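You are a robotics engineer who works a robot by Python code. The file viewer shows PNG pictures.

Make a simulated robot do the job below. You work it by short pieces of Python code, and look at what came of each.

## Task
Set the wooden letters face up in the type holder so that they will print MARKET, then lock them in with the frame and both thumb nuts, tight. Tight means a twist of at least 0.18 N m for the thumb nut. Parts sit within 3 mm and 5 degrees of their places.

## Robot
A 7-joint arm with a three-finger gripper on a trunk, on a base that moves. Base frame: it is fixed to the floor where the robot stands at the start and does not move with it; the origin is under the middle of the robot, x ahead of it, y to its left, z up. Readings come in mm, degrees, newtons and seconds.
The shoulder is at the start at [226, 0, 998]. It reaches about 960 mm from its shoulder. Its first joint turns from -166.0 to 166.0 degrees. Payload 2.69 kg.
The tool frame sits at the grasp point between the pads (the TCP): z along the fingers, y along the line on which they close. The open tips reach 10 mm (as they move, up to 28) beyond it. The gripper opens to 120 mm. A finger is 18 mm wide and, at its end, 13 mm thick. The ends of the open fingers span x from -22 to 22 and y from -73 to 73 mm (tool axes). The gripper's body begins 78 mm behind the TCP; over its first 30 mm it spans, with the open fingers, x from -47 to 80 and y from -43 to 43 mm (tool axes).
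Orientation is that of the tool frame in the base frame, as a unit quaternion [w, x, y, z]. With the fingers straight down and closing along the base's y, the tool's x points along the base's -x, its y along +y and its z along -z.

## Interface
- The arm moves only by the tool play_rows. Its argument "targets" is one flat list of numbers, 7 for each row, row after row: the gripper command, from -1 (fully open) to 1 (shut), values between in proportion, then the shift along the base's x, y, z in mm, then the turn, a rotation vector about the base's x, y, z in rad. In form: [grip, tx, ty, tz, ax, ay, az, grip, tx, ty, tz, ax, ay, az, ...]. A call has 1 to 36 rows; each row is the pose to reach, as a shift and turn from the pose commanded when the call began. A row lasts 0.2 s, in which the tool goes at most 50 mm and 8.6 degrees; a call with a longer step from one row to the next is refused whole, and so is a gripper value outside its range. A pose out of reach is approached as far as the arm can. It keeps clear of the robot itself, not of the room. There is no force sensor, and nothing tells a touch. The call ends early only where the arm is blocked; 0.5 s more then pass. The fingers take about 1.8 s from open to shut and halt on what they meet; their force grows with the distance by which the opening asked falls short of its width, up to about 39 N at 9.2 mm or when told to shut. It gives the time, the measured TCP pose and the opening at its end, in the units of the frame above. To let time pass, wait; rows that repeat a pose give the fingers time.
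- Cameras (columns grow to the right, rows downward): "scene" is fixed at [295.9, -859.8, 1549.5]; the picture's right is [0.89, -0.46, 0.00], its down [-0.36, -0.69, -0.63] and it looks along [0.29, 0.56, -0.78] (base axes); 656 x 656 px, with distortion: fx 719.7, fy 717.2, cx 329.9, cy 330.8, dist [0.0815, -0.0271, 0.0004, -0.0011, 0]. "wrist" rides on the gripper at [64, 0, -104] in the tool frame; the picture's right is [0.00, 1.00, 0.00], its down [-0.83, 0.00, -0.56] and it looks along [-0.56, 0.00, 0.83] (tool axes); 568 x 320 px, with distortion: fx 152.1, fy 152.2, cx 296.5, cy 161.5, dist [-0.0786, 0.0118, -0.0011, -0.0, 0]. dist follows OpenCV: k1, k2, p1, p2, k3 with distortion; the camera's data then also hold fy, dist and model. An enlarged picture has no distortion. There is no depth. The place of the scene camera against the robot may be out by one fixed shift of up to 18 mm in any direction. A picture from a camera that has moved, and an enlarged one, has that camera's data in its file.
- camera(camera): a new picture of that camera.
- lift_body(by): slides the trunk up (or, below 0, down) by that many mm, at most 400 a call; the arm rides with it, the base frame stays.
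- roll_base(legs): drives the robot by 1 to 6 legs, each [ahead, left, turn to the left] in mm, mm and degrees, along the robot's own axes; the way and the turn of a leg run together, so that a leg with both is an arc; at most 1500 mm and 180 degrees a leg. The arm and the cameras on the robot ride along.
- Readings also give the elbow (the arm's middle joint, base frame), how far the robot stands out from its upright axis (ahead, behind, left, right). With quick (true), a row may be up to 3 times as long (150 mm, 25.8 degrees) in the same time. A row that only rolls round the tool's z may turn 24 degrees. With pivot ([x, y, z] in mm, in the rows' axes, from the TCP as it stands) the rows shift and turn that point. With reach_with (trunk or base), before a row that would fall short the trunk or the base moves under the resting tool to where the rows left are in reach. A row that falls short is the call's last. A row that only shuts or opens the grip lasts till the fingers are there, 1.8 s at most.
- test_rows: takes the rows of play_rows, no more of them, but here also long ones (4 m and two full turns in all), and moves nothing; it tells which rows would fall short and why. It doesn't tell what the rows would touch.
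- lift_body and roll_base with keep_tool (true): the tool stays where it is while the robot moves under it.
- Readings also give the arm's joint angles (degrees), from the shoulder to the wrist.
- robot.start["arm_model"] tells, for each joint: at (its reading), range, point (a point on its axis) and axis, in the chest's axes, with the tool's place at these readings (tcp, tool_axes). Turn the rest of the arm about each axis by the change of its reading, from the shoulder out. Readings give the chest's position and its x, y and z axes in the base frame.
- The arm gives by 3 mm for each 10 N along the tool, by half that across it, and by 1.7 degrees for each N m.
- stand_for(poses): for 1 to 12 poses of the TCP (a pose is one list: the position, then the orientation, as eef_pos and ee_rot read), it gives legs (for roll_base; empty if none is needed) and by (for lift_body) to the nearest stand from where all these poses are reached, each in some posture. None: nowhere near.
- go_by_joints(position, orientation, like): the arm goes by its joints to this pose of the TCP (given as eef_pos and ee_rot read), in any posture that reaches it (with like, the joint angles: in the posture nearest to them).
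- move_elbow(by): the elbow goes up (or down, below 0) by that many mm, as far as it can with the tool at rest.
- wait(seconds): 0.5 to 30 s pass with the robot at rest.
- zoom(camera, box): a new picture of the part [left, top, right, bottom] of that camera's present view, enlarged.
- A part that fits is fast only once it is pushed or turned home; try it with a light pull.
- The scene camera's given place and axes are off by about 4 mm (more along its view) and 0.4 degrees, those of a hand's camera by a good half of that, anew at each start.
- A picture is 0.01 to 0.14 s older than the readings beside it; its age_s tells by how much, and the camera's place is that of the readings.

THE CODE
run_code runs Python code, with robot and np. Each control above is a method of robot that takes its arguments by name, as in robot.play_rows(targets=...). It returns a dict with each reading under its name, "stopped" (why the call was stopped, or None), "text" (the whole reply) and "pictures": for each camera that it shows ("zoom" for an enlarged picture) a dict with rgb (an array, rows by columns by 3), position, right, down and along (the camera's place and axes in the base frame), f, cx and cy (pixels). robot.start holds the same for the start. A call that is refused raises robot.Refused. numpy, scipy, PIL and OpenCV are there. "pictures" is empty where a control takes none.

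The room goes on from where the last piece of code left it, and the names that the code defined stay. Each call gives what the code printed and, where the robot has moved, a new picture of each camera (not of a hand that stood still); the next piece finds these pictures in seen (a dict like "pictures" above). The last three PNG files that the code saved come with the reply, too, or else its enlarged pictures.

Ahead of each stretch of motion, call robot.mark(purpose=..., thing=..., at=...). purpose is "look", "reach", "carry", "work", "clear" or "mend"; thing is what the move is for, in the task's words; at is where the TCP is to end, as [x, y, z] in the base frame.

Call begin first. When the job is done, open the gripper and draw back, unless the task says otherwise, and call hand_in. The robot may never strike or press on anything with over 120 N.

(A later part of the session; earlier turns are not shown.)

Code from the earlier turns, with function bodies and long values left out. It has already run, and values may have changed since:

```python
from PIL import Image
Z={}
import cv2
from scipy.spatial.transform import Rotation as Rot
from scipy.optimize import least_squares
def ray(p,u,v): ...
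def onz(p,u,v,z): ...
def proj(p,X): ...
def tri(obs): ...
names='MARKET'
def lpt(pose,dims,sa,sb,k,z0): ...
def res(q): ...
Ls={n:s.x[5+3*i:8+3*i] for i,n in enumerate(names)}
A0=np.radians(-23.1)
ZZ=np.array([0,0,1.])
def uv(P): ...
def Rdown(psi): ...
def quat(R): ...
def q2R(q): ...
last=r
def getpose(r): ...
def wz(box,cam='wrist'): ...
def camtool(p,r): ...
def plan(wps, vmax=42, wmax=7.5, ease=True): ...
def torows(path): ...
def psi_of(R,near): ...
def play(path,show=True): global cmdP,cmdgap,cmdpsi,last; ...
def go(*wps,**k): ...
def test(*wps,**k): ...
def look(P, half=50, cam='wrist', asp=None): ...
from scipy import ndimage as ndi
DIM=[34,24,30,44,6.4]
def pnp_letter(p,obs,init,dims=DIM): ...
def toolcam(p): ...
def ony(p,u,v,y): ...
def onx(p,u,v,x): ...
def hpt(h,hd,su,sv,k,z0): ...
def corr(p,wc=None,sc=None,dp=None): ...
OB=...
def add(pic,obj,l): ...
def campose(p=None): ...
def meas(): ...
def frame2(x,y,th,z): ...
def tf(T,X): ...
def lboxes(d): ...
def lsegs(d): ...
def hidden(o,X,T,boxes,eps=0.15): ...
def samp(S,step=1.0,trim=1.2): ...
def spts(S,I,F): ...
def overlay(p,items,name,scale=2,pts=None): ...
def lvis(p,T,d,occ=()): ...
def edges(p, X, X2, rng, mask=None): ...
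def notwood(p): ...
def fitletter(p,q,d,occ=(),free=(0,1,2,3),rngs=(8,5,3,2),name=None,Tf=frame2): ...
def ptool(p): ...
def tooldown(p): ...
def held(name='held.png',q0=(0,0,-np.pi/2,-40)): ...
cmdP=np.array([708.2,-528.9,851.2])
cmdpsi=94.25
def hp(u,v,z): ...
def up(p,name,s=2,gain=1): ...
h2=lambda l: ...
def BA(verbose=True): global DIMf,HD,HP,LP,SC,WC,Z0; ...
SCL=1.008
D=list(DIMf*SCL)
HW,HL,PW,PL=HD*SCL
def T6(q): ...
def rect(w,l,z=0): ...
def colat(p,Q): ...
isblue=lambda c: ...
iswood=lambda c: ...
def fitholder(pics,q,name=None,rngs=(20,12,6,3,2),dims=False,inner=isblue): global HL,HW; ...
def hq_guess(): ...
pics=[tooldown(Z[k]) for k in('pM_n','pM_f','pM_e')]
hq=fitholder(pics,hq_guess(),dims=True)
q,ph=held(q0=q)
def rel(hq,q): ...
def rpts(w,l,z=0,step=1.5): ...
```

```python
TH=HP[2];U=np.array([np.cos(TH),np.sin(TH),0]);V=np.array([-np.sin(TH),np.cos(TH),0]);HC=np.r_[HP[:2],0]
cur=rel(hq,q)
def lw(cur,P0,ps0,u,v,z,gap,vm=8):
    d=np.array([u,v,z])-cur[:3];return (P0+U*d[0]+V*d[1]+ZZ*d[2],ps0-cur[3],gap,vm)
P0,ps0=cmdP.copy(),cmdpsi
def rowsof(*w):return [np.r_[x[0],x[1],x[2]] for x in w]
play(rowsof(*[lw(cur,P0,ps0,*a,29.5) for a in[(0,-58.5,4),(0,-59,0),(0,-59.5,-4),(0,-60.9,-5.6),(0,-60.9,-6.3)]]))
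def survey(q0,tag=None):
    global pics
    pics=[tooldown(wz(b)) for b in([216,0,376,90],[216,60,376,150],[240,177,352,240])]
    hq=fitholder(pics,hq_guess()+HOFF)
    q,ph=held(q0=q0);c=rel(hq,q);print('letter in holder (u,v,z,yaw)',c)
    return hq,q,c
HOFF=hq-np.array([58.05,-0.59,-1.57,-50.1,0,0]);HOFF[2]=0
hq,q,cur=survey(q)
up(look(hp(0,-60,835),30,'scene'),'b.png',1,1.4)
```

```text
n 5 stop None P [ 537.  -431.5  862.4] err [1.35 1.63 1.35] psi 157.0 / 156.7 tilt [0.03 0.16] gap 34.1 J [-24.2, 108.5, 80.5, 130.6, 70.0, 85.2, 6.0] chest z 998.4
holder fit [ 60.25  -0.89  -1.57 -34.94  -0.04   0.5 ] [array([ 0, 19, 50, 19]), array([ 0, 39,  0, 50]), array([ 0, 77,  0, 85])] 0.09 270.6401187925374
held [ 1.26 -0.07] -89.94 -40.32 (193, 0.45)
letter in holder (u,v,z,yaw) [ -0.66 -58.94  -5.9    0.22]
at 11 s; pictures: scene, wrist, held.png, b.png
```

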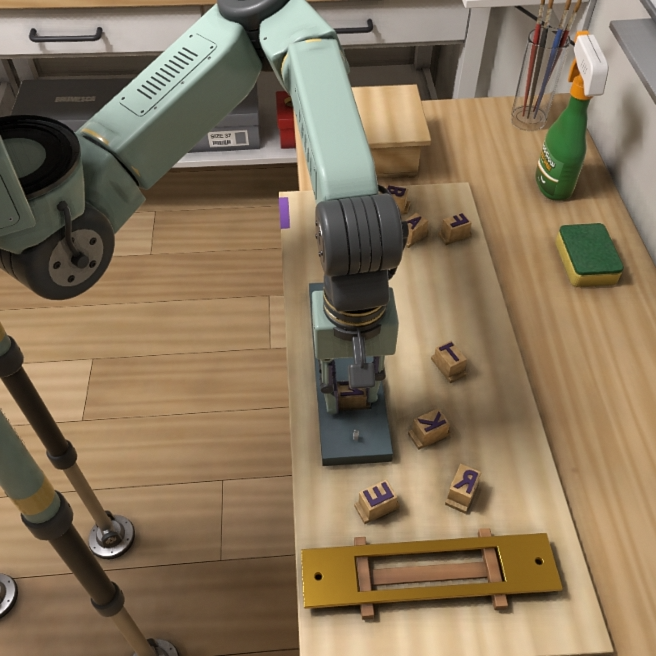

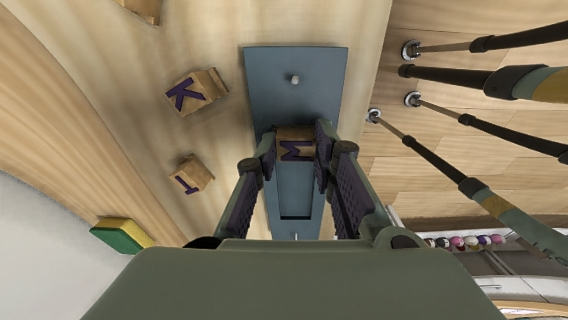

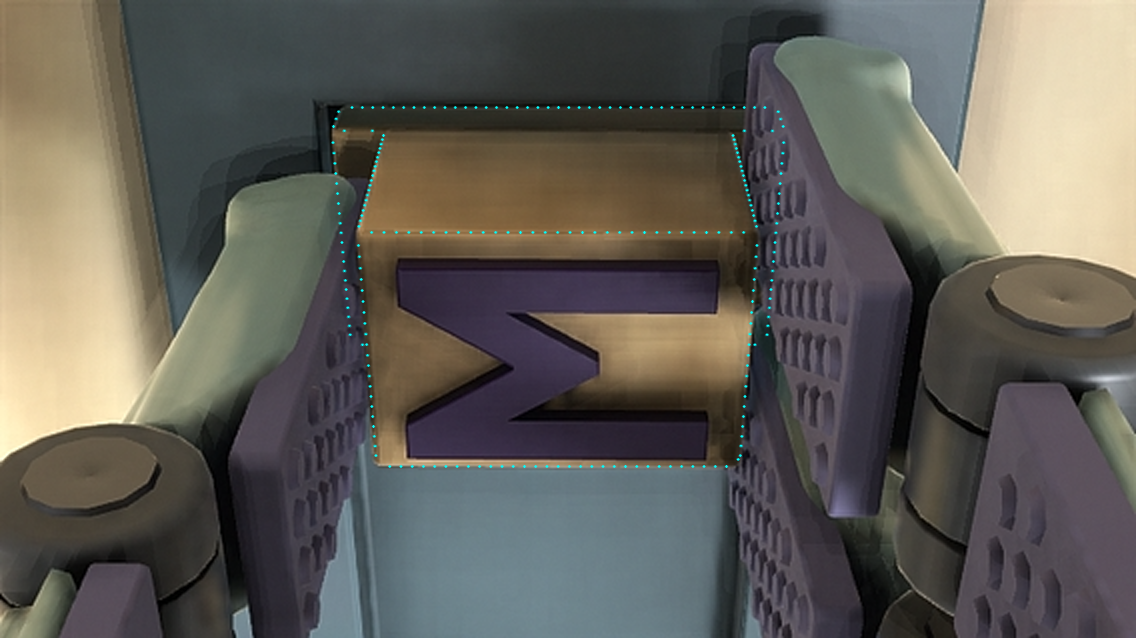

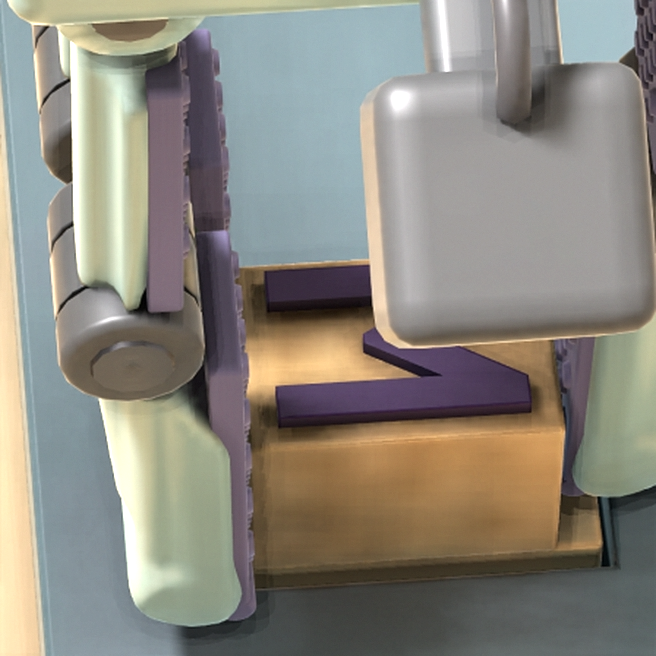

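```python
play(rowsof((cmdP-V*2.6+U*0.3+ZZ*0.2,cmdpsi,29.5)))
hq,q,cur=survey(q)
```

```text
n 1 stop None P [ 536.7 -434.   863.6] err [1.78 1.64 2.35] psi 157.0 / 156.7 tilt [0.13 0.22] gap 34.1 J [-23.7, 108.5, 80.7, 130.3, 70.0, 85.2, 5.9] chest z 998.4
holder fit [ 62.19  -0.2   -1.57 -35.02  -0.05   0.63] [array([ 0, 18, 50, 18]), array([ 0, 40,  0, 49]), array([ 0, 77,  0, 87])] 0.06 270.6401187925374
held [1.54 0.04] -89.14 -40.8 (181, 0.63)
letter in holder (u,v,z,yaw) [ -0.06 -60.59  -6.45   1.03]
at 12 s; pictures: scene, wrist, held.png
```

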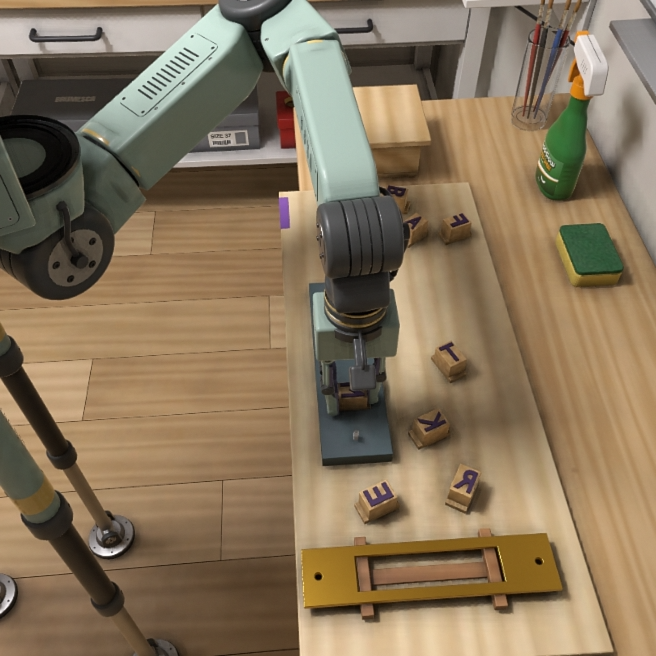

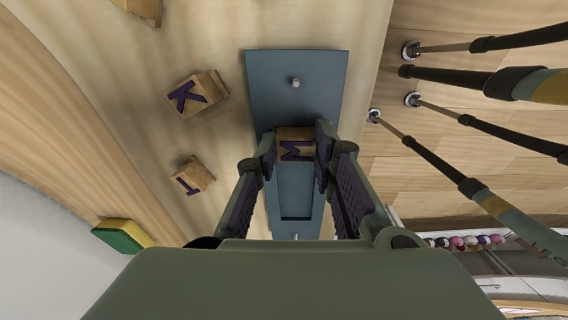

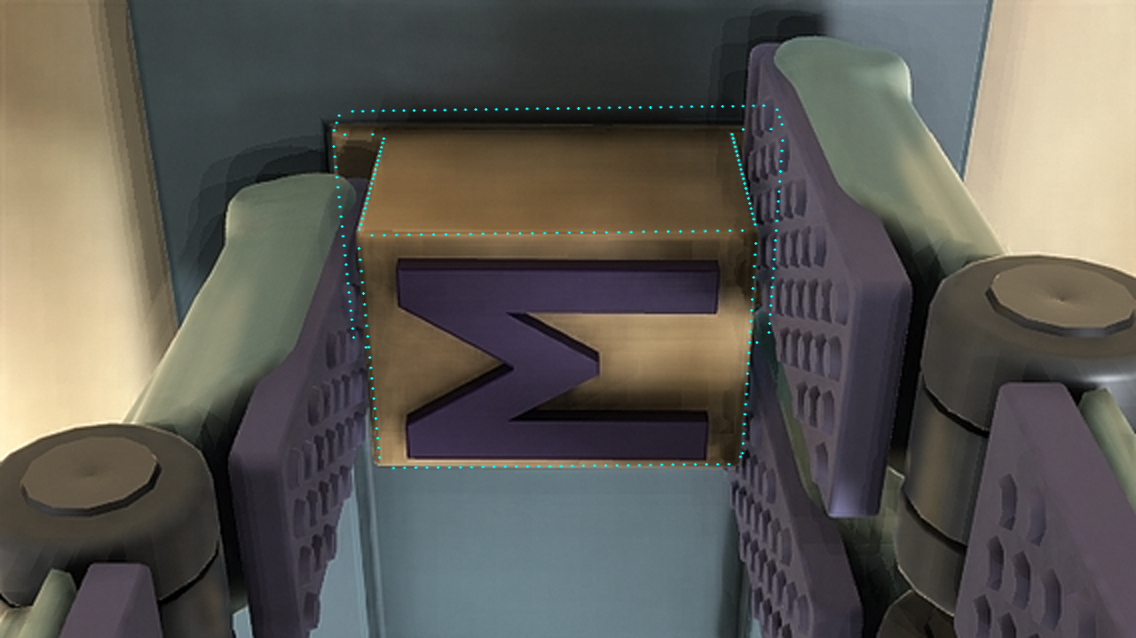

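```python
pt=corr(Z['top']);pb=corr(Z['b_A'])
N1,e1=tri([(pt,179,314),(pb,205,89)]);N2,e2=tri([(pt,92,154),(pb,361,112)]);print(N1,e1,N2,e2)
Bc=[onz(pt,*a,841.5) for a in[(257,96),(341,110),(330,153),(243,137)]];Fc=[onz(pt,*a,841.5) for a in[(474,229),(552,205),(584,246),(506,272)]]
def inA(X,n='A'):return tf(np.linalg.inv(frame2(*LP[n],0)),np.array(X))[:,:2]
print('B',inA(Bc),'F',inA(Fc),'nut',inA([N1]))
for n in 'RKET':print(n,{m:inA([np.r_[LP[m][:2],0]],n)[0] for m in 'RKET' if m!=n},'holder corners',inA([hp(40,-135,0),hp(-40,-135,0)],n))
```

```text
[ 686.42 -196.49  824.14] [0.03, 0.03] [ 699.27 -102.75  825.1 ] [0.27, 0.27]
B [[30.2  84.41]
 [47.8  55.99]
 [26.1  41.7 ]
 [ 8.66 71.24]] F [[ 33.51 -24.75]
 [ 64.89 -36.25]
 [ 56.04 -59.1 ]
 [ 24.34 -48.28]] nut [[-65.41  31.57]]
R {'K': array([52.85, 59.87]), 'E': array([-57.77,  76.77]), 'T': array([154.83,  75.14])} holder corners [[  0.05  84.37]
 [-41.27 152.87]]
K {'R': array([ -7.44, -79.52]), 'E': array([-99.35, -51.52]), 'T': array([73.41, 72.41])} holder corners [[ -57.1   -11.31]
 [-130.84   19.71]]
E {'R': array([ 92.17, -27.14]), 'K': array([98.86, 52.45]), 'T': array([171.58, 125.54])} holder corners [[ 41.87  40.6 ]
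 [-32.16  70.93]]
T {'R': array([-150.12,   84.16]), 'K': array([-70.78,  74.98]), 'E': array([-120.11,  175.43])} holder corners [[-80.84 132.31]
 [-48.21 205.36]]
at 12 s; pictures: none, as the robot has not moved
```

```python
ZG=852.0
def lpsi(n):return np.degrees(LP[n][2])%360+180 if np.degrees(LP[n][2])>=0 else np.degrees(LP[n][2])+180
def release_to(prev,n,via=None):
    robot.mark(purpose='clear',thing='wooden letter '+prev,at=list(cmdP+[0,0,40]))
    P=cmdP.copy();ps=cmdpsi
    play(rowsof((P,ps,42),(P+[0,0,1],ps,48),(P+[0,0,16],ps,50),(P+[0,0,38],ps,50)),show=False)
    t=np.r_[LP[n][:2],ZG];robot.mark(purpose='reach',thing='wooden letter '+n,at=list(t))
    d=(t-cmdP);d[2]=0;d/=np.linalg.norm(d)
    go((cmdP+d*20+[0,0,10],ps+(lpsi(n)-ps)*.1,50),(t-d*25+[0,0,50],lpsi(n)-(lpsi(n)-ps)*.08,50),(t+[0,0,32],lpsi(n),50,22))
def seeletter(n):
    p=wz([240,98,354,162]);t=tooldown(p)
    Tt=frame2(cmdP[0],cmdP[1],np.radians(cmdpsi-90),cmdP[2]);Tl=np.linalg.inv(Tt)@frame2(*LP[n],Z0-2)
    q,e=fitletter(t,[Tl[0,3]+.8,Tl[1,3],np.arctan2(Tl[1,0],Tl[0,0]),Tl[2,3]],D,name='see.png',rngs=(16,12,8,5,3,2))
    print(n,'in hand frame',q[:2],round(np.degrees(q[2]),2),round(q[3],2),e);return q
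release_to('M','A')
qs=seeletter('A')
up(look(hp(0,-60,840),35,'scene'),'b.png',1,1.2)
```

```text
n 9 stop None P [ 759.5 -206.7  882.1] err [ 1.42  1.69 -1.9 ] psi 196.58 / 196.34 tilt [-0.16 -0.02] gap 49.6 J [-52.3, 104.3, 82.9, 106.1, 74.1, 92.8, 18.5] chest z 998.4
A in hand frame [-2.3  -0.48] -90.17 -71.39 (243, 0.26)
at 16 s; pictures: scene, wrist, see.png, b.png
```

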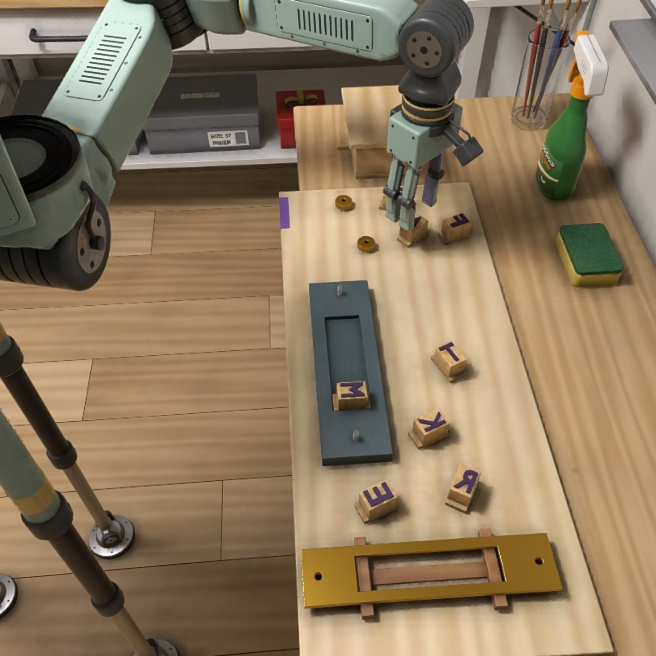

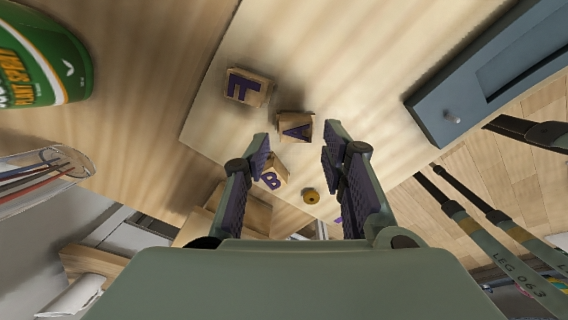

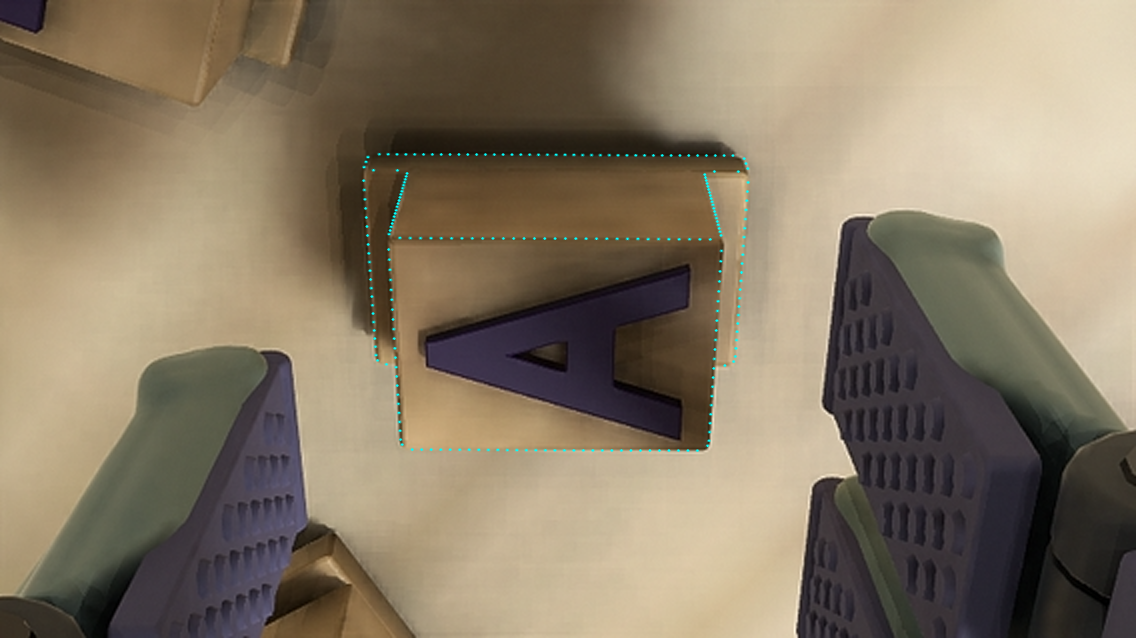

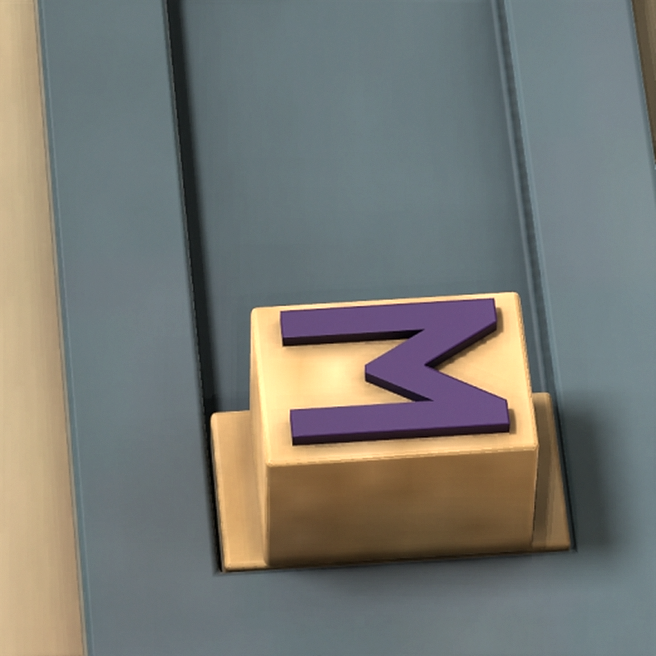

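```python
def h2b(v):return frame2(0,0,np.radians(cmdpsi-90),0)[:3,:3]@np.array(v,float)
def grasp(qs):
    d=h2b([qs[0]-0.7,qs[1],qs[3]+40.3]);ps=cmdpsi+np.degrees(qs[2])+90;P=cmdP.copy()
    play(rowsof((P+d*[1,1,.45],ps,50),(P+d*[1,1,.85],ps,48),(P+d,ps,46),(P+d,ps,29.5)))
SLOT=dict(zip(names,[-61.1,-37.0,-12.9,11.2,35.3,60.2]))
PSI=156.9
def carry(n,extra=2.5):
    t=hp(-1.5,SLOT[n]+extra,882);robot.mark(purpose='carry',thing='wooden letter '+n,at=list(hp(0,SLOT[n],863)))
    ps=cmdpsi;P=cmdP.copy()
    zt=908
    over=hp(-1.5,SLOT[n]+extra+2,zt-4);d=over-P;d[2]=0;d/=np.linalg.norm(d)
    go((P+[0,0,28],ps,29.5,28),(np.r_[(P+d*22)[:2],zt],ps+(PSI-ps)*.12,29.5),(np.r_[(over-d*18)[:2],zt],PSI-(PSI-ps)*.06,29.5),(over,PSI,29.5,25),(t+[0,0,6],PSI,29.5,20))
grasp(qs)
q,_=held(q0=(0.7,0,-np.pi/2,-40.3))
```

```text
n 4 stop None P [ 759.8 -211.1  852.8] err [ 0.42  0.03 -0.11] psi 196.58 / 196.16 tilt [-0.09  0.07] gap 33.5 J [-51.7, 102.4, 85.8, 107.1, 76.9, 90.5, 17.7] chest z 998.4
held [ 1.47 -0.05] -90.18 -41.26 (220, 0.28)
at 17 s; pictures: scene, wrist, held.png
```

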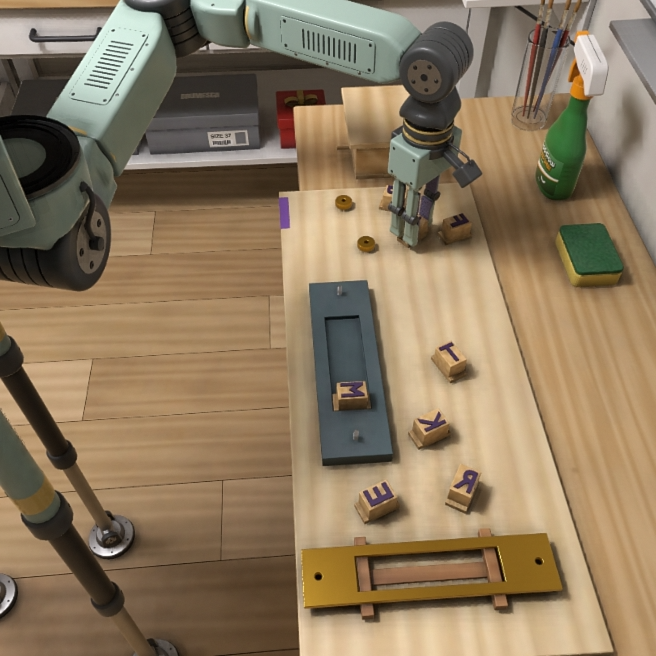

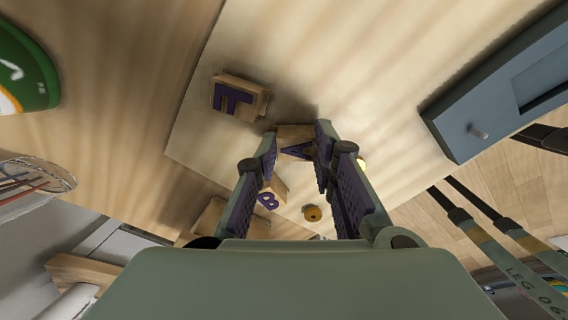

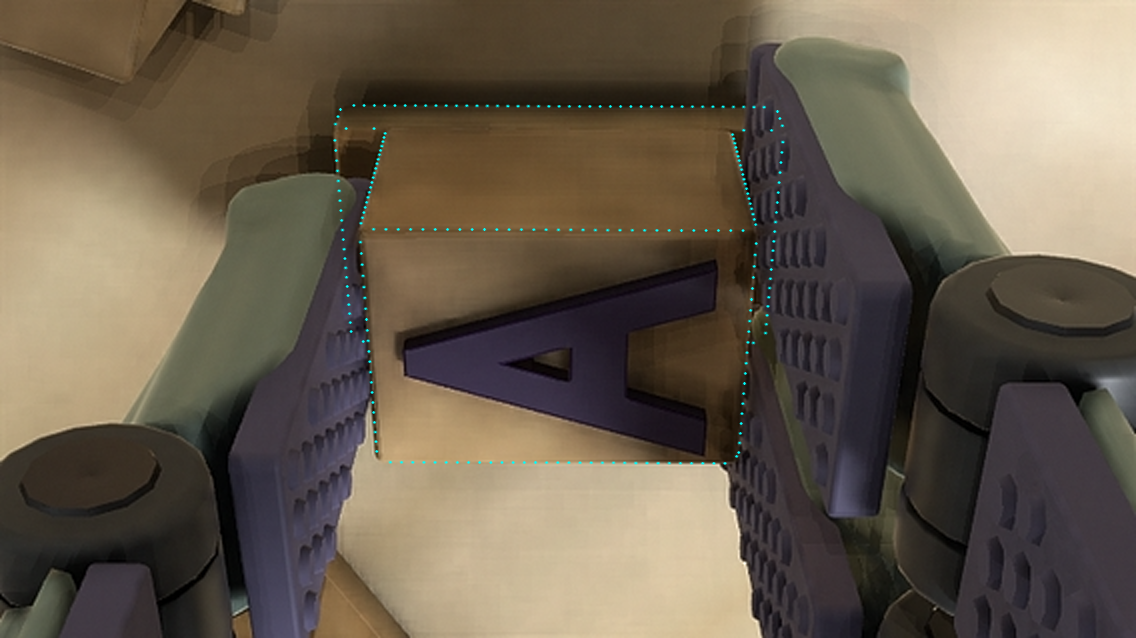

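```python
carry('A',extra=4)
def survey(q,prev=None,refit=True):
    global pics,HOFF
    pics=[tooldown(wz(b)) for b in([216,0,376,90],[216,60,376,150],[240,160,352,240])]
    hq=fitholder(pics,hq_guess()+HOFF)
    if refit:q,ph=held(q0=q)
    c=rel(hq,q);print('letter in holder (u,v,z,yaw)',c)
    p=tooldown(wz([226,85,366,164]));items=[(tf(T6(hq),rpts(PW,PL)),(255,255,0)),(tf(T6(hq),rpts(HW,HL)),(255,0,0))]
    if prev:
        Tf=lambda x,y,t,z:T6(hq)@frame2(x,y,t,z)
        pock=(T6(hq),[(np.array([-60,-140,-20]),np.array([60,140,0.]))])
        occ=[(frame2(*q),lboxes(D)),pock]
        qn,e=fitletter(p,[0,SLOT[prev],0,-6.2],D,occ=occ,free=(0,1,2),Tf=Tf,rngs=(6,4,3,2));print(prev,'in holder',qn[:2],np.degrees(qn[2]),e)
        items.append((lvis(p,Tf(*qn),D,occ),(0,255,0)))
    items.append((lvis(p,frame2(*q),D),(0,255,255)))
    overlay(p,items,'sv.png')
    return hq,q,c
hq,q,cur=survey(q,'M')
```

```text
n 10 stop None P [ 544.1 -406.8  889. ] err [-1.36 -0.54  1.  ] psi 157.25 / 156.9 tilt [0.1  0.06] gap 33.5 J [-29.7, 108.6, 75.5, 131.2, 66.8, 88.2, 9.3] chest z 998.4
holder fit [ 33.76  -3.02  -1.58 -60.73   0.17   0.24] [array([ 0, 39, 50, 39]), array([ 0, 37,  0, 55]), array([45, 41,  0, 58])] 0.01 270.6401187925374
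held [1.89 0.04] -89.87 -41.87 (201, 0.51)
letter in holder (u,v,z,yaw) [ -2.83 -31.97  18.72   0.64]
M in holder [  0.05 -61.25] 0.1858827482747355 (194, 0.51)
at 20 s; pictures: scene, wrist, held.png, sv.png
```

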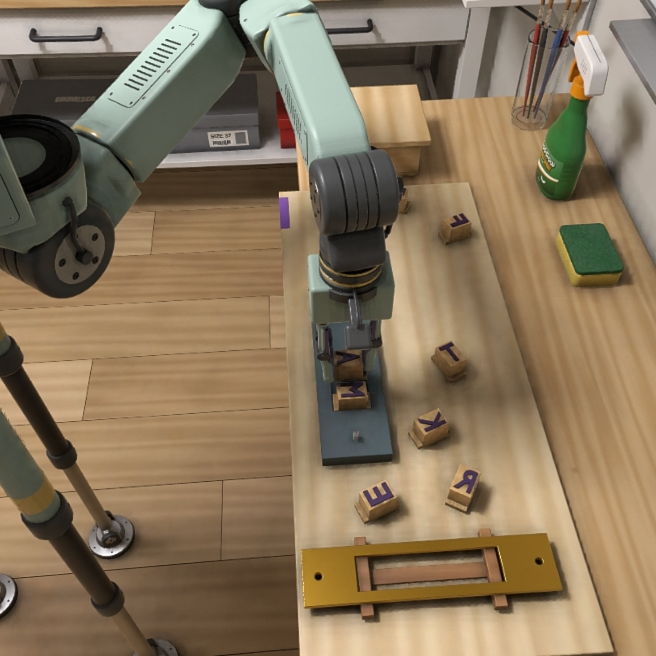

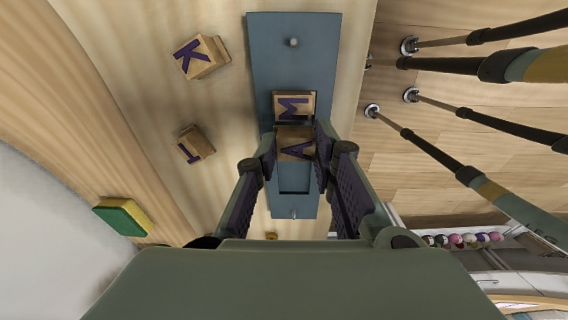

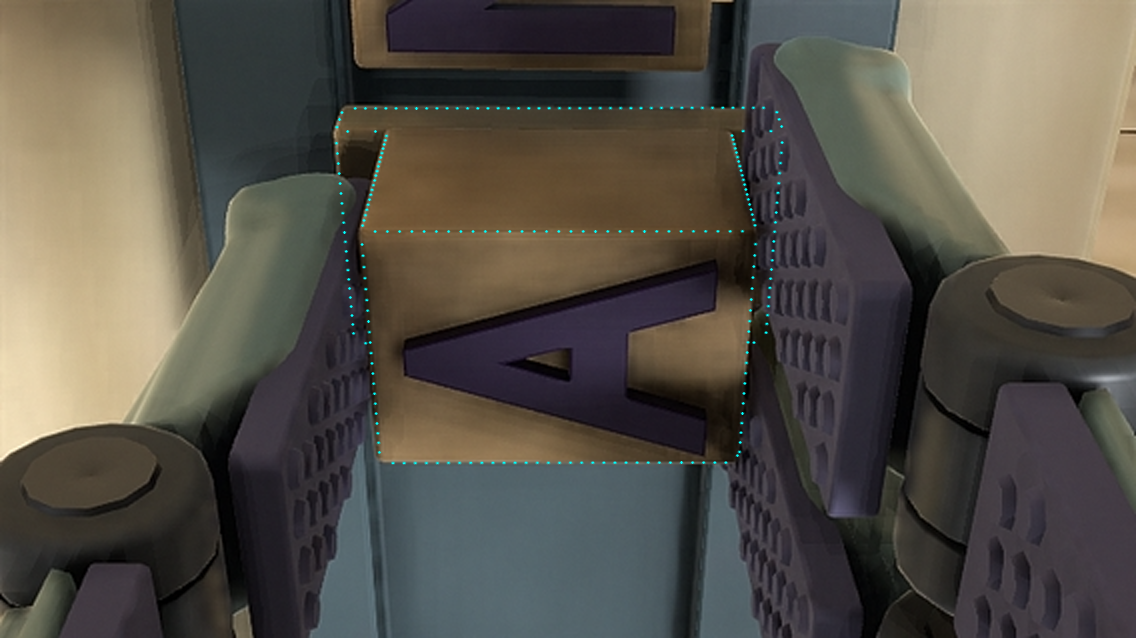

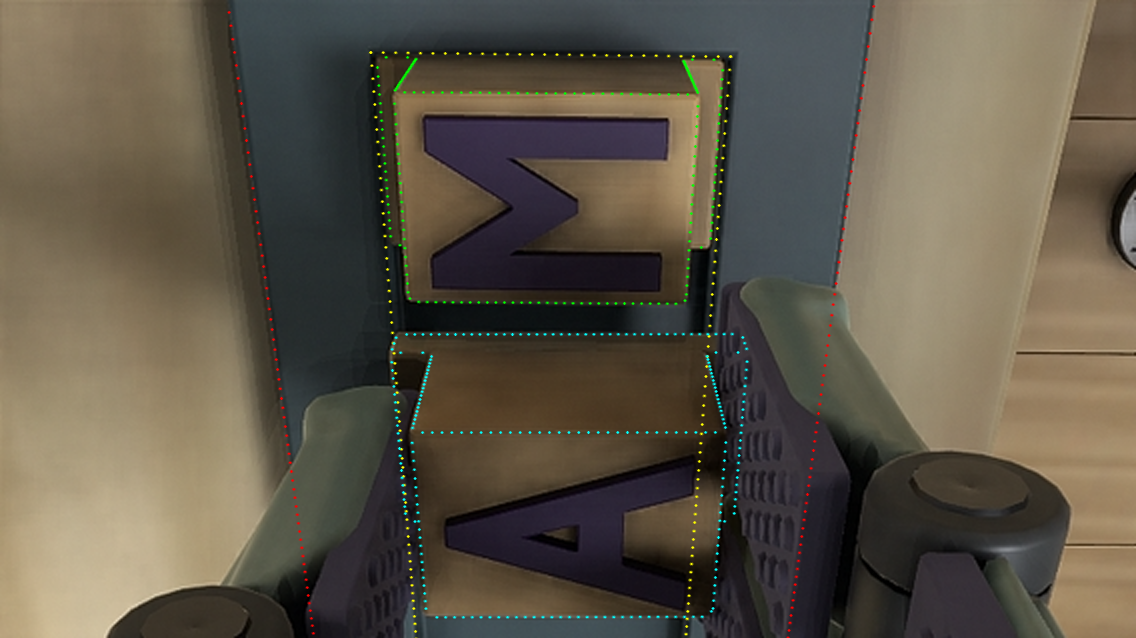

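```python
def mv(cur,pts,gap=29.5):
    P0,ps0=cmdP.copy(),cmdpsi
    return play(rowsof(*[lw(cur,P0,ps0,*a,gap) for a in pts]))
def insert(n,prev,q,cur,vclear=2.0):
    s=SLOT[n]
    mv(cur,[(-2,s+vclear+1,12),(-1.5,s+vclear,6.5),(0,s+vclear,2.5)])
    hq,q,cur=survey(q,prev,refit=False)
    assert abs(cur[0])<1.8 and abs(cur[3])<1.2 and cur[1]-s>0.3
    mv(cur,[(0,s+vclear,0),(0,s+vclear-.5,-3.5),(0,s+.5,-5.2),(0,s-1.0,-5.6)])
    hq,q,cur=survey(q,prev,refit=False)
    return cur
q=np.array([1.47,-0.05,np.radians(-90.1),-41.2]);cur=rel(hq,q);print(cur)
SLOT['A']=-37.2
cur=insert('A','M',q,cur)
```

```text
[ -2.74 -32.39  19.38   0.41]
n 3 stop None P [ 546.9 -409.9  870.7] err [ 0.    0.01 -0.42] psi 156.74 / 156.49 tilt [ 0.22 -0.13] gap 33.5 J [-28.9, 107.7, 78.2, 131.7, 69.3, 86.8, 9.4] chest z 998.4
holder fit [ 35.85   0.24  -1.57 -43.36   0.12   0.19] [array([ 0, 36, 50, 36]), array([ 0, 41,  0, 50]), array([46, 62,  0, 70])] 0.13 270.6401187925374
letter in holder (u,v,z,yaw) [  0.28 -34.39   2.04  -0.11]
M in holder [  0.48 -61.13] -0.32155125833205317 (191, 0.48)
n 4 stop None P [ 546.6 -410.8  864. ] err [1.44 2.51 0.53] psi 156.74 / 156.6 tilt [ 0.16 -0.03] gap 33.5 J [-28.3, 107.3, 79.5, 131.8, 70.2, 86.1, 8.9] chest z 998.5
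holder fit [ 38.44   0.27  -1.57 -35.87   0.06   0.16] [array([ 0, 34, 50, 34]), array([ 0, 41,  0, 49]), array([46, 63,  0, 80])] 0.16 270.6401187925374
letter in holder (u,v,z,yaw) [  0.31 -36.95  -5.43  -0.11]
M in holder [  0.54 -61.07] 0.14923758535809162 (185, 0.49)
at 22 s; pictures: scene, wrist, sv.png
```

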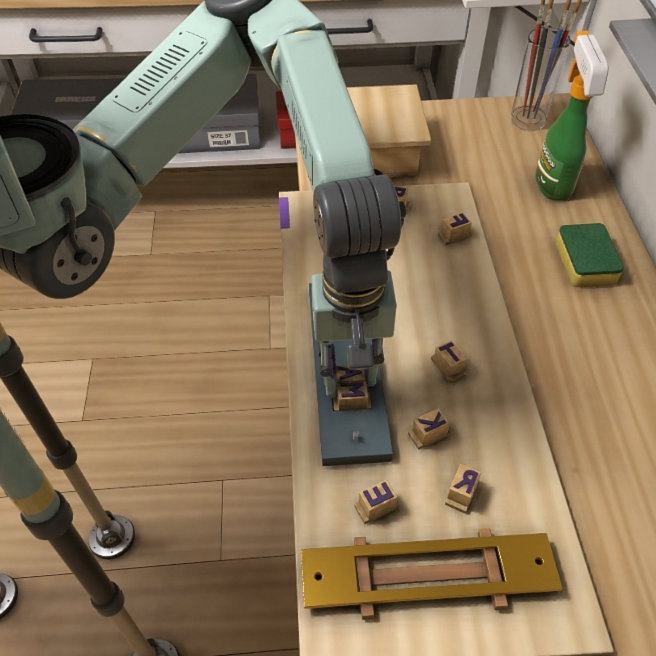

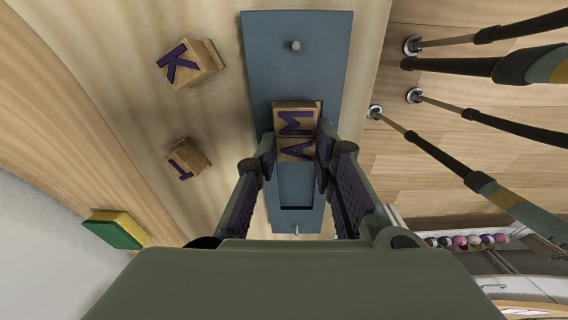

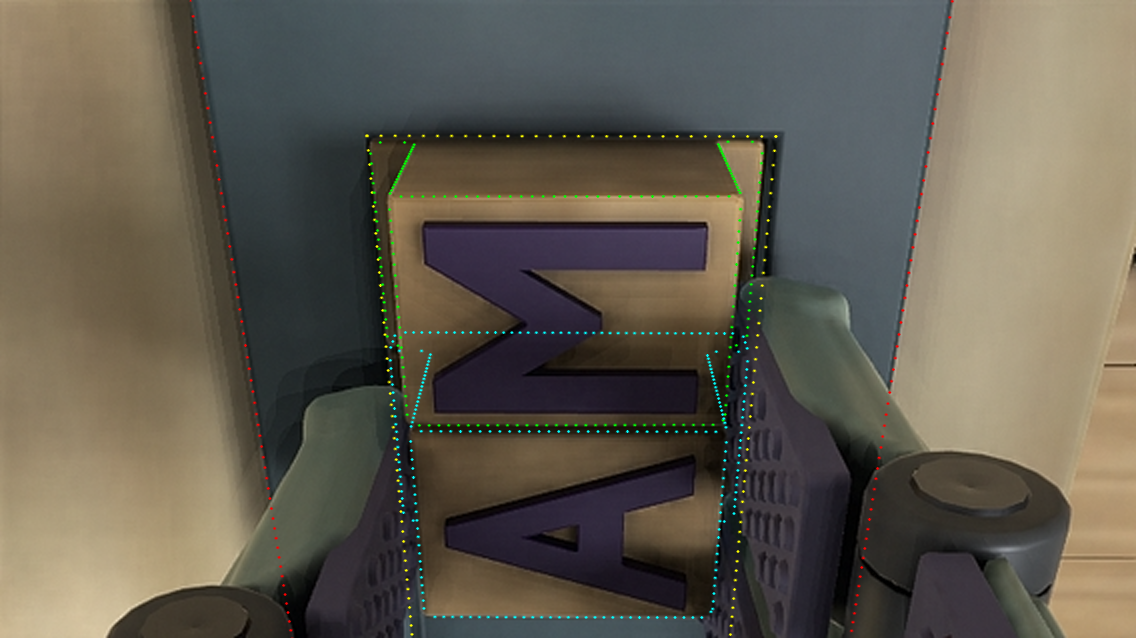

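```python
def release_to(prev,n,dz=-0.6):
    robot.mark(purpose='clear',thing='wooden letter '+prev,at=list(cmdP+[0,0,40]))
    P=cmdP.copy();ps=cmdpsi
    play(rowsof((P+[0,0,dz],ps,40),(P+[0,0,dz],ps,48),(P+[0,0,16],ps,50),(P+[0,0,38],ps,50)),show=False)
    t=np.r_[LP[n][:2],ZG];robot.mark(purpose='reach',thing='wooden letter '+n,at=list(t))
    d=(t-cmdP);d[2]=0;d/=np.linalg.norm(d)
    go((cmdP+d*20+[0,0,6],ps+(lpsi(n)-ps)*.1,50),(t-d*22+[0,0,48],lpsi(n)-(lpsi(n)-ps)*.08,50),(t+[0,0,32],lpsi(n),50,22))
release_to('A','R')
qs=seeletter('R')
up(look(hp(0,-45,840),35,'scene'),'b.png',1,1.2)
```

```text
n 9 stop None P [ 594.  -585.3  883.9] err [ 0.24 -0.71 -0.1 ] psi 216.15 / 216.07 tilt [ 0. -0.] gap 50.4 J [0.8, 107.7, 86.9, 99.5, 72.0, 90.2, -46.8] chest z 997.0
R in hand frame [ 0.12 -0.3 ] -90.36 -73.52 (243, 0.28)
at 26 s; pictures: scene, wrist, see.png, b.png
```

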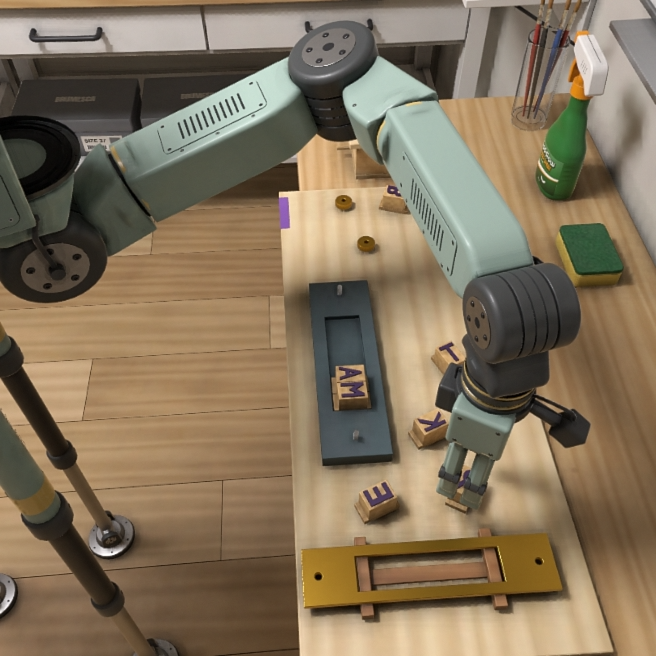

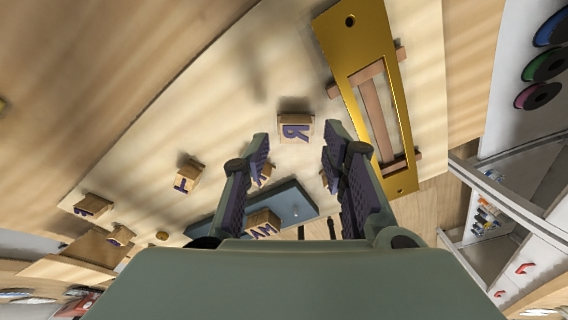

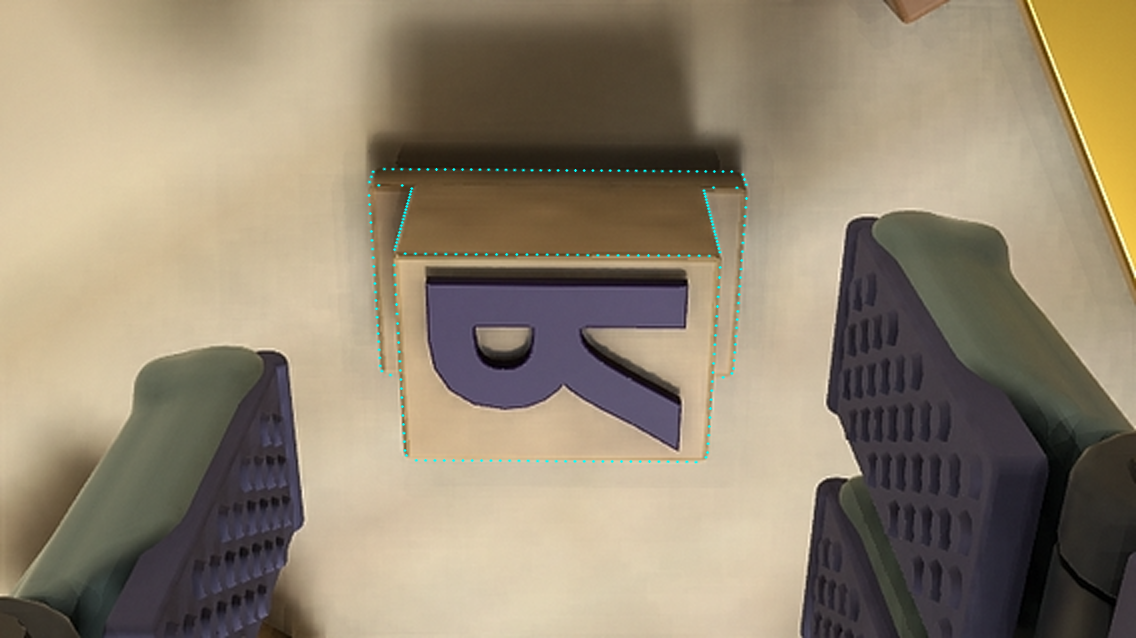

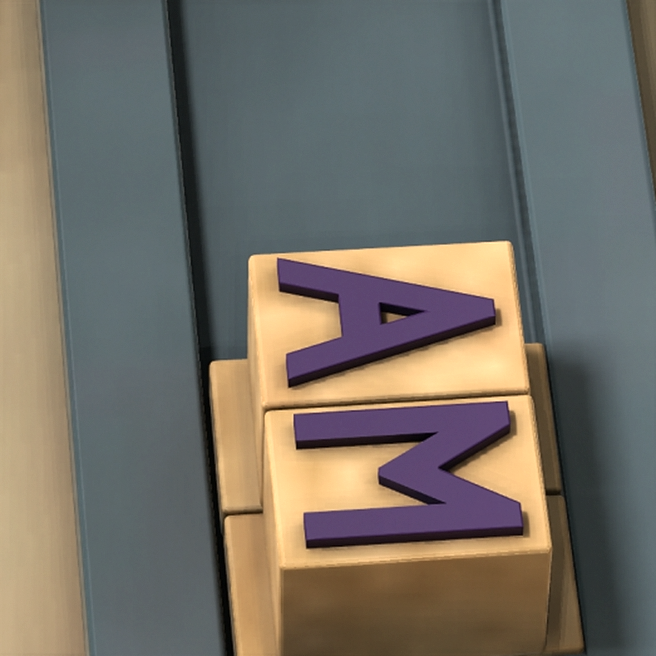

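```python
Z['fR1']=wz([290,0,440,90]);Z['fR2']=wz([320,60,470,210])
def carry(n,extra=4):
    t=hp(-1.5,SLOT[n]+extra,888);robot.mark(purpose='carry',thing='wooden letter '+n,at=list(hp(0,SLOT[n],863)))
    ps=cmdpsi;P=cmdP.copy();zt=914
    over=hp(-1.5,SLOT[n]+extra+2,zt-4);d=over-P;d[2]=0;d/=np.linalg.norm(d)
    go((P+[0,0,30],ps,29.5,30),(np.r_[(P+d*22)[:2],zt],ps+(PSI-ps)*.12,29.5),(np.r_[(over-d*18)[:2],zt],PSI-(PSI-ps)*.06,29.5),(over,PSI,29.5,18),(t,PSI,29.5,11))
PSI=156.65
SLOT.update(R=-13.0,K=11.1,E=35.2)
grasp(qs)
q,_=held(q0=(0.7,0,-np.pi/2,-40.3));q1=q.copy()
assert 32<last['finger_gap']<35.5
carry('R')
hq,q,cur=survey(q,'A')
```

```text
n 4 stop None P [ 594.1 -584.7  850.3] err [-0.24  0.18 -0.48] psi 216.15 / 215.71 tilt [0.21 0.15] gap 34.1 J [0.7, 105.6, 89.6, 101.3, 74.7, 87.5, -47.6] chest z 997.0
held [-0.37 -0.08] -90.18 -40.54 (218, 0.27)
n 12 stop None P [ 555.  -384.4  888.1] err [ 0.23 -0.26  0.1 ] psi 157.16 / 156.65 tilt [-0.1  -0.06] gap 34.1 J [-31.8, 100.2, 71.6, 131.9, 70.0, 96.4, 10.2] chest z 996.7
holder fit [  9.08  -2.24  -1.57 -60.5    0.     0.15] [array([ 0, 45,  0, 45]), array([ 0, 38,  0, 53]), array([46, 25,  0, 42])] 0.0 270.6401187925374
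held [0.23 0.07] -89.86 -41.84 (209, 0.47)
letter in holder (u,v,z,yaw) [-2.28 -8.9  18.64  0.36]
A in holder [  0.32 -37.2 ] -0.6944958404534722 (181, 0.53)
at 30 s; pictures: scene, wrist, held.png, sv.png
```

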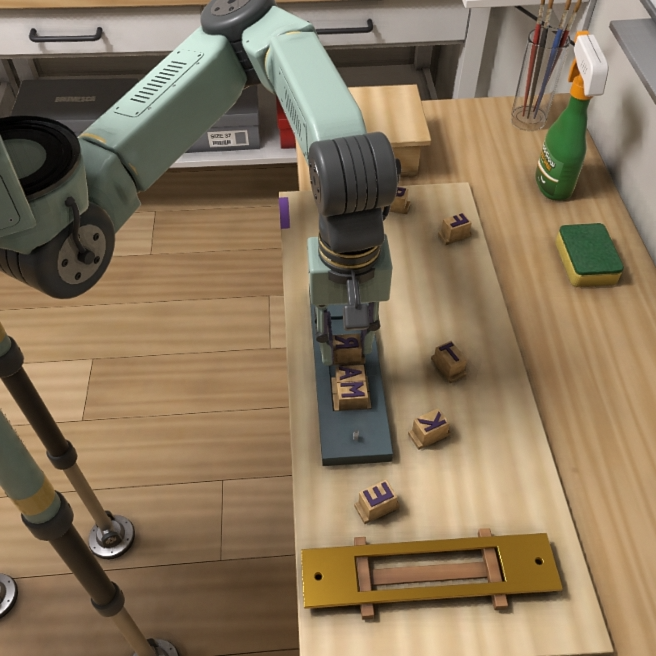

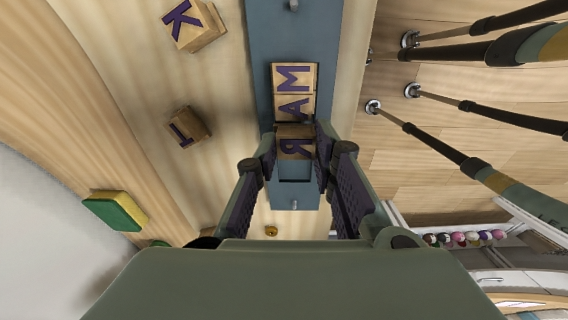

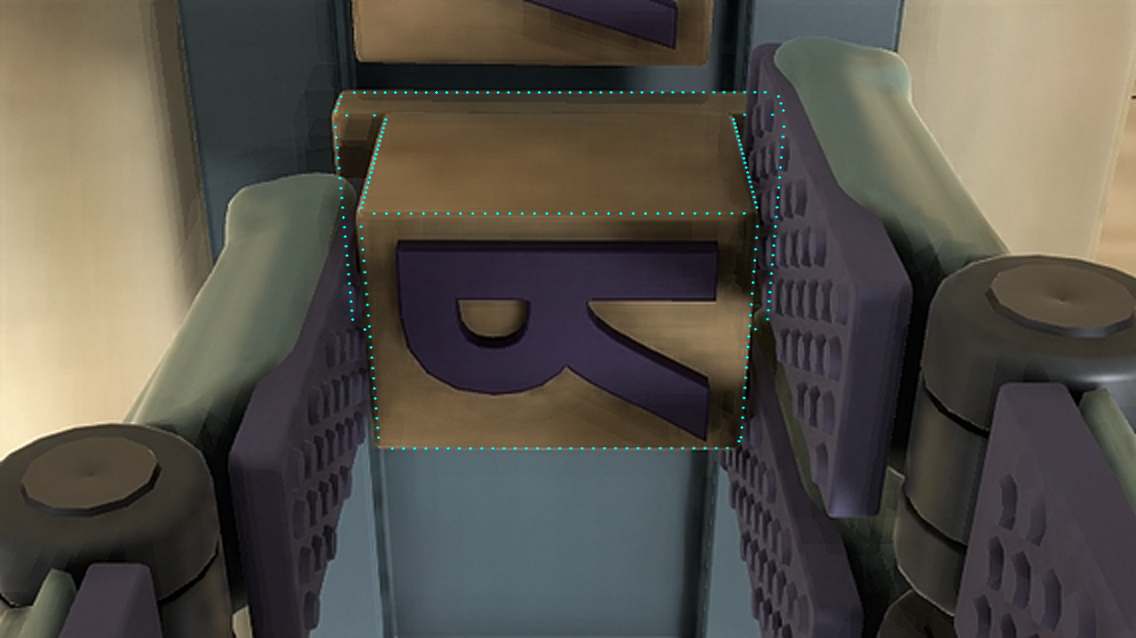

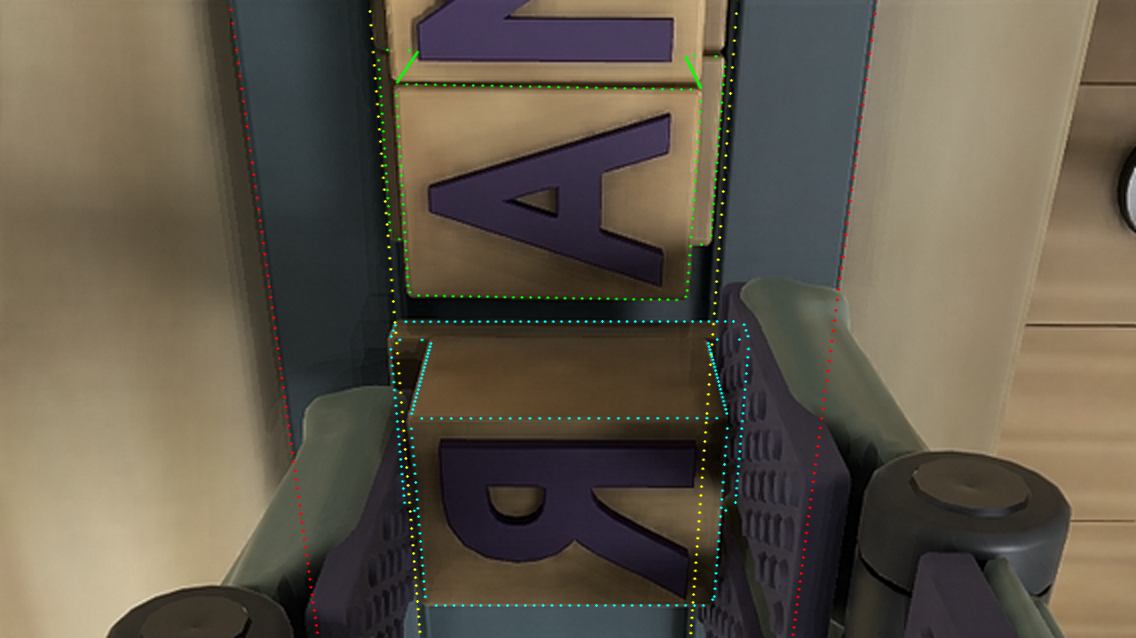

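```python
q=q1.copy();q[2]=np.radians(-90.1);cur=rel(hq,q);print(cur)
SLOT['R']=-13.1
cur=insert('R','A',q,cur)
```

```text
[-2.12 -9.51 19.94  0.13]
n 3 stop None P [ 556.5 -385.8  871.6] err [0.39 0.63 1.04] psi 156.74 / 156.52 tilt [-0.06  0.1 ] gap 34.1 J [-31.6, 99.1, 74.1, 132.6, 72.5, 95.2, 10.6] chest z 996.6
holder fit [ 10.21   0.29  -1.57 -43.38  -0.     0.17] [array([ 0, 40,  0, 41]), array([ 0, 41,  0, 50]), array([46, 47,  0, 53])] 0.04 270.6401187925374
letter in holder (u,v,z,yaw) [  0.32 -10.59   2.81  -0.4 ]
A in holder [  0.4  -37.36] -0.9431707809703734 (176, 0.68)
n 4 stop None P [ 556.4 -389.7  863.5] err [ 1.94 -0.16  1.34] psi 157.16 / 156.92 tilt [0.1  0.06] gap 34.1 J [-31.1, 98.9, 75.4, 132.9, 73.6, 94.5, 9.5] chest z 996.7
holder fit [ 13.41   0.14  -1.57 -35.44   0.05   0.42] [array([ 0, 38,  0, 38]), array([ 0, 39,  0, 48]), array([46, 47,  0, 59])] 0.03 270.6401187925374
letter in holder (u,v,z,yaw) [  0.28 -13.74  -5.19   0.13]
A in holder [  0.57 -37.82] -0.3583167026979961 (173, 0.53)
at 33 s; pictures: scene, wrist, sv.png
```

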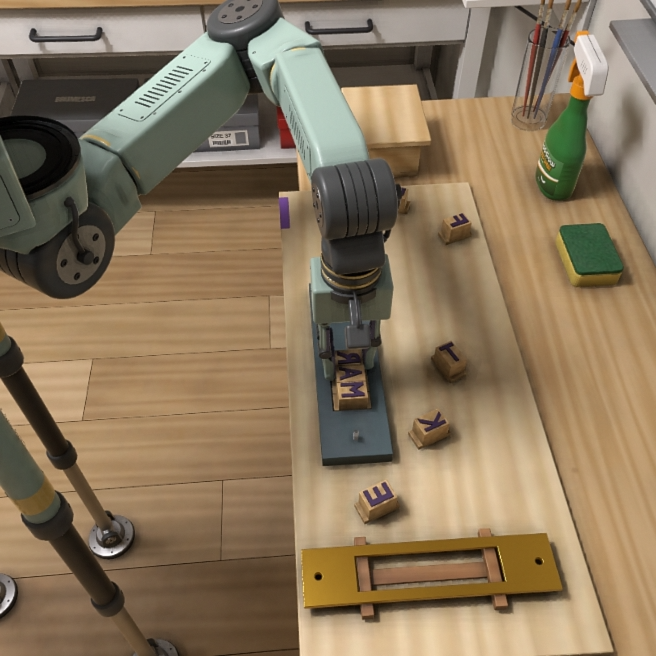

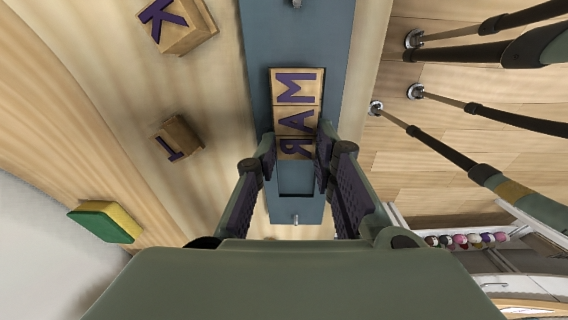

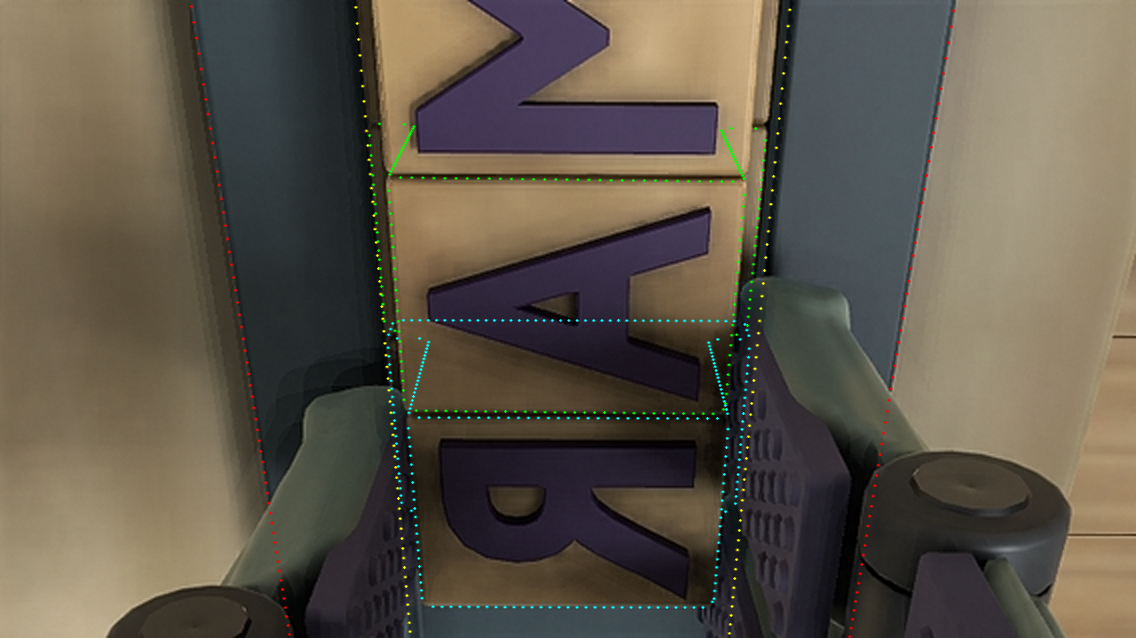

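```python
release_to('R','K',dz=-0.8)
qs=seeletter('K')
up(look(hp(0,-20,840),50,'scene'),'b.png',1,1.2)
```

```text
n 5 stop None P [ 602.5 -507.5  884.6] err [ 1.27 -2.42  0.6 ] psi 180.16 / 179.98 tilt [0.24 0.08] gap 50.1 J [-12.3, 105.7, 82.0, 110.9, 72.7, 91.7, -9.8] chest z 996.7
K in hand frame [1.12 0.96] -90.27 -73.68 (243, 0.27)
at 36 s; pictures: scene, wrist, see.png, b.png
```

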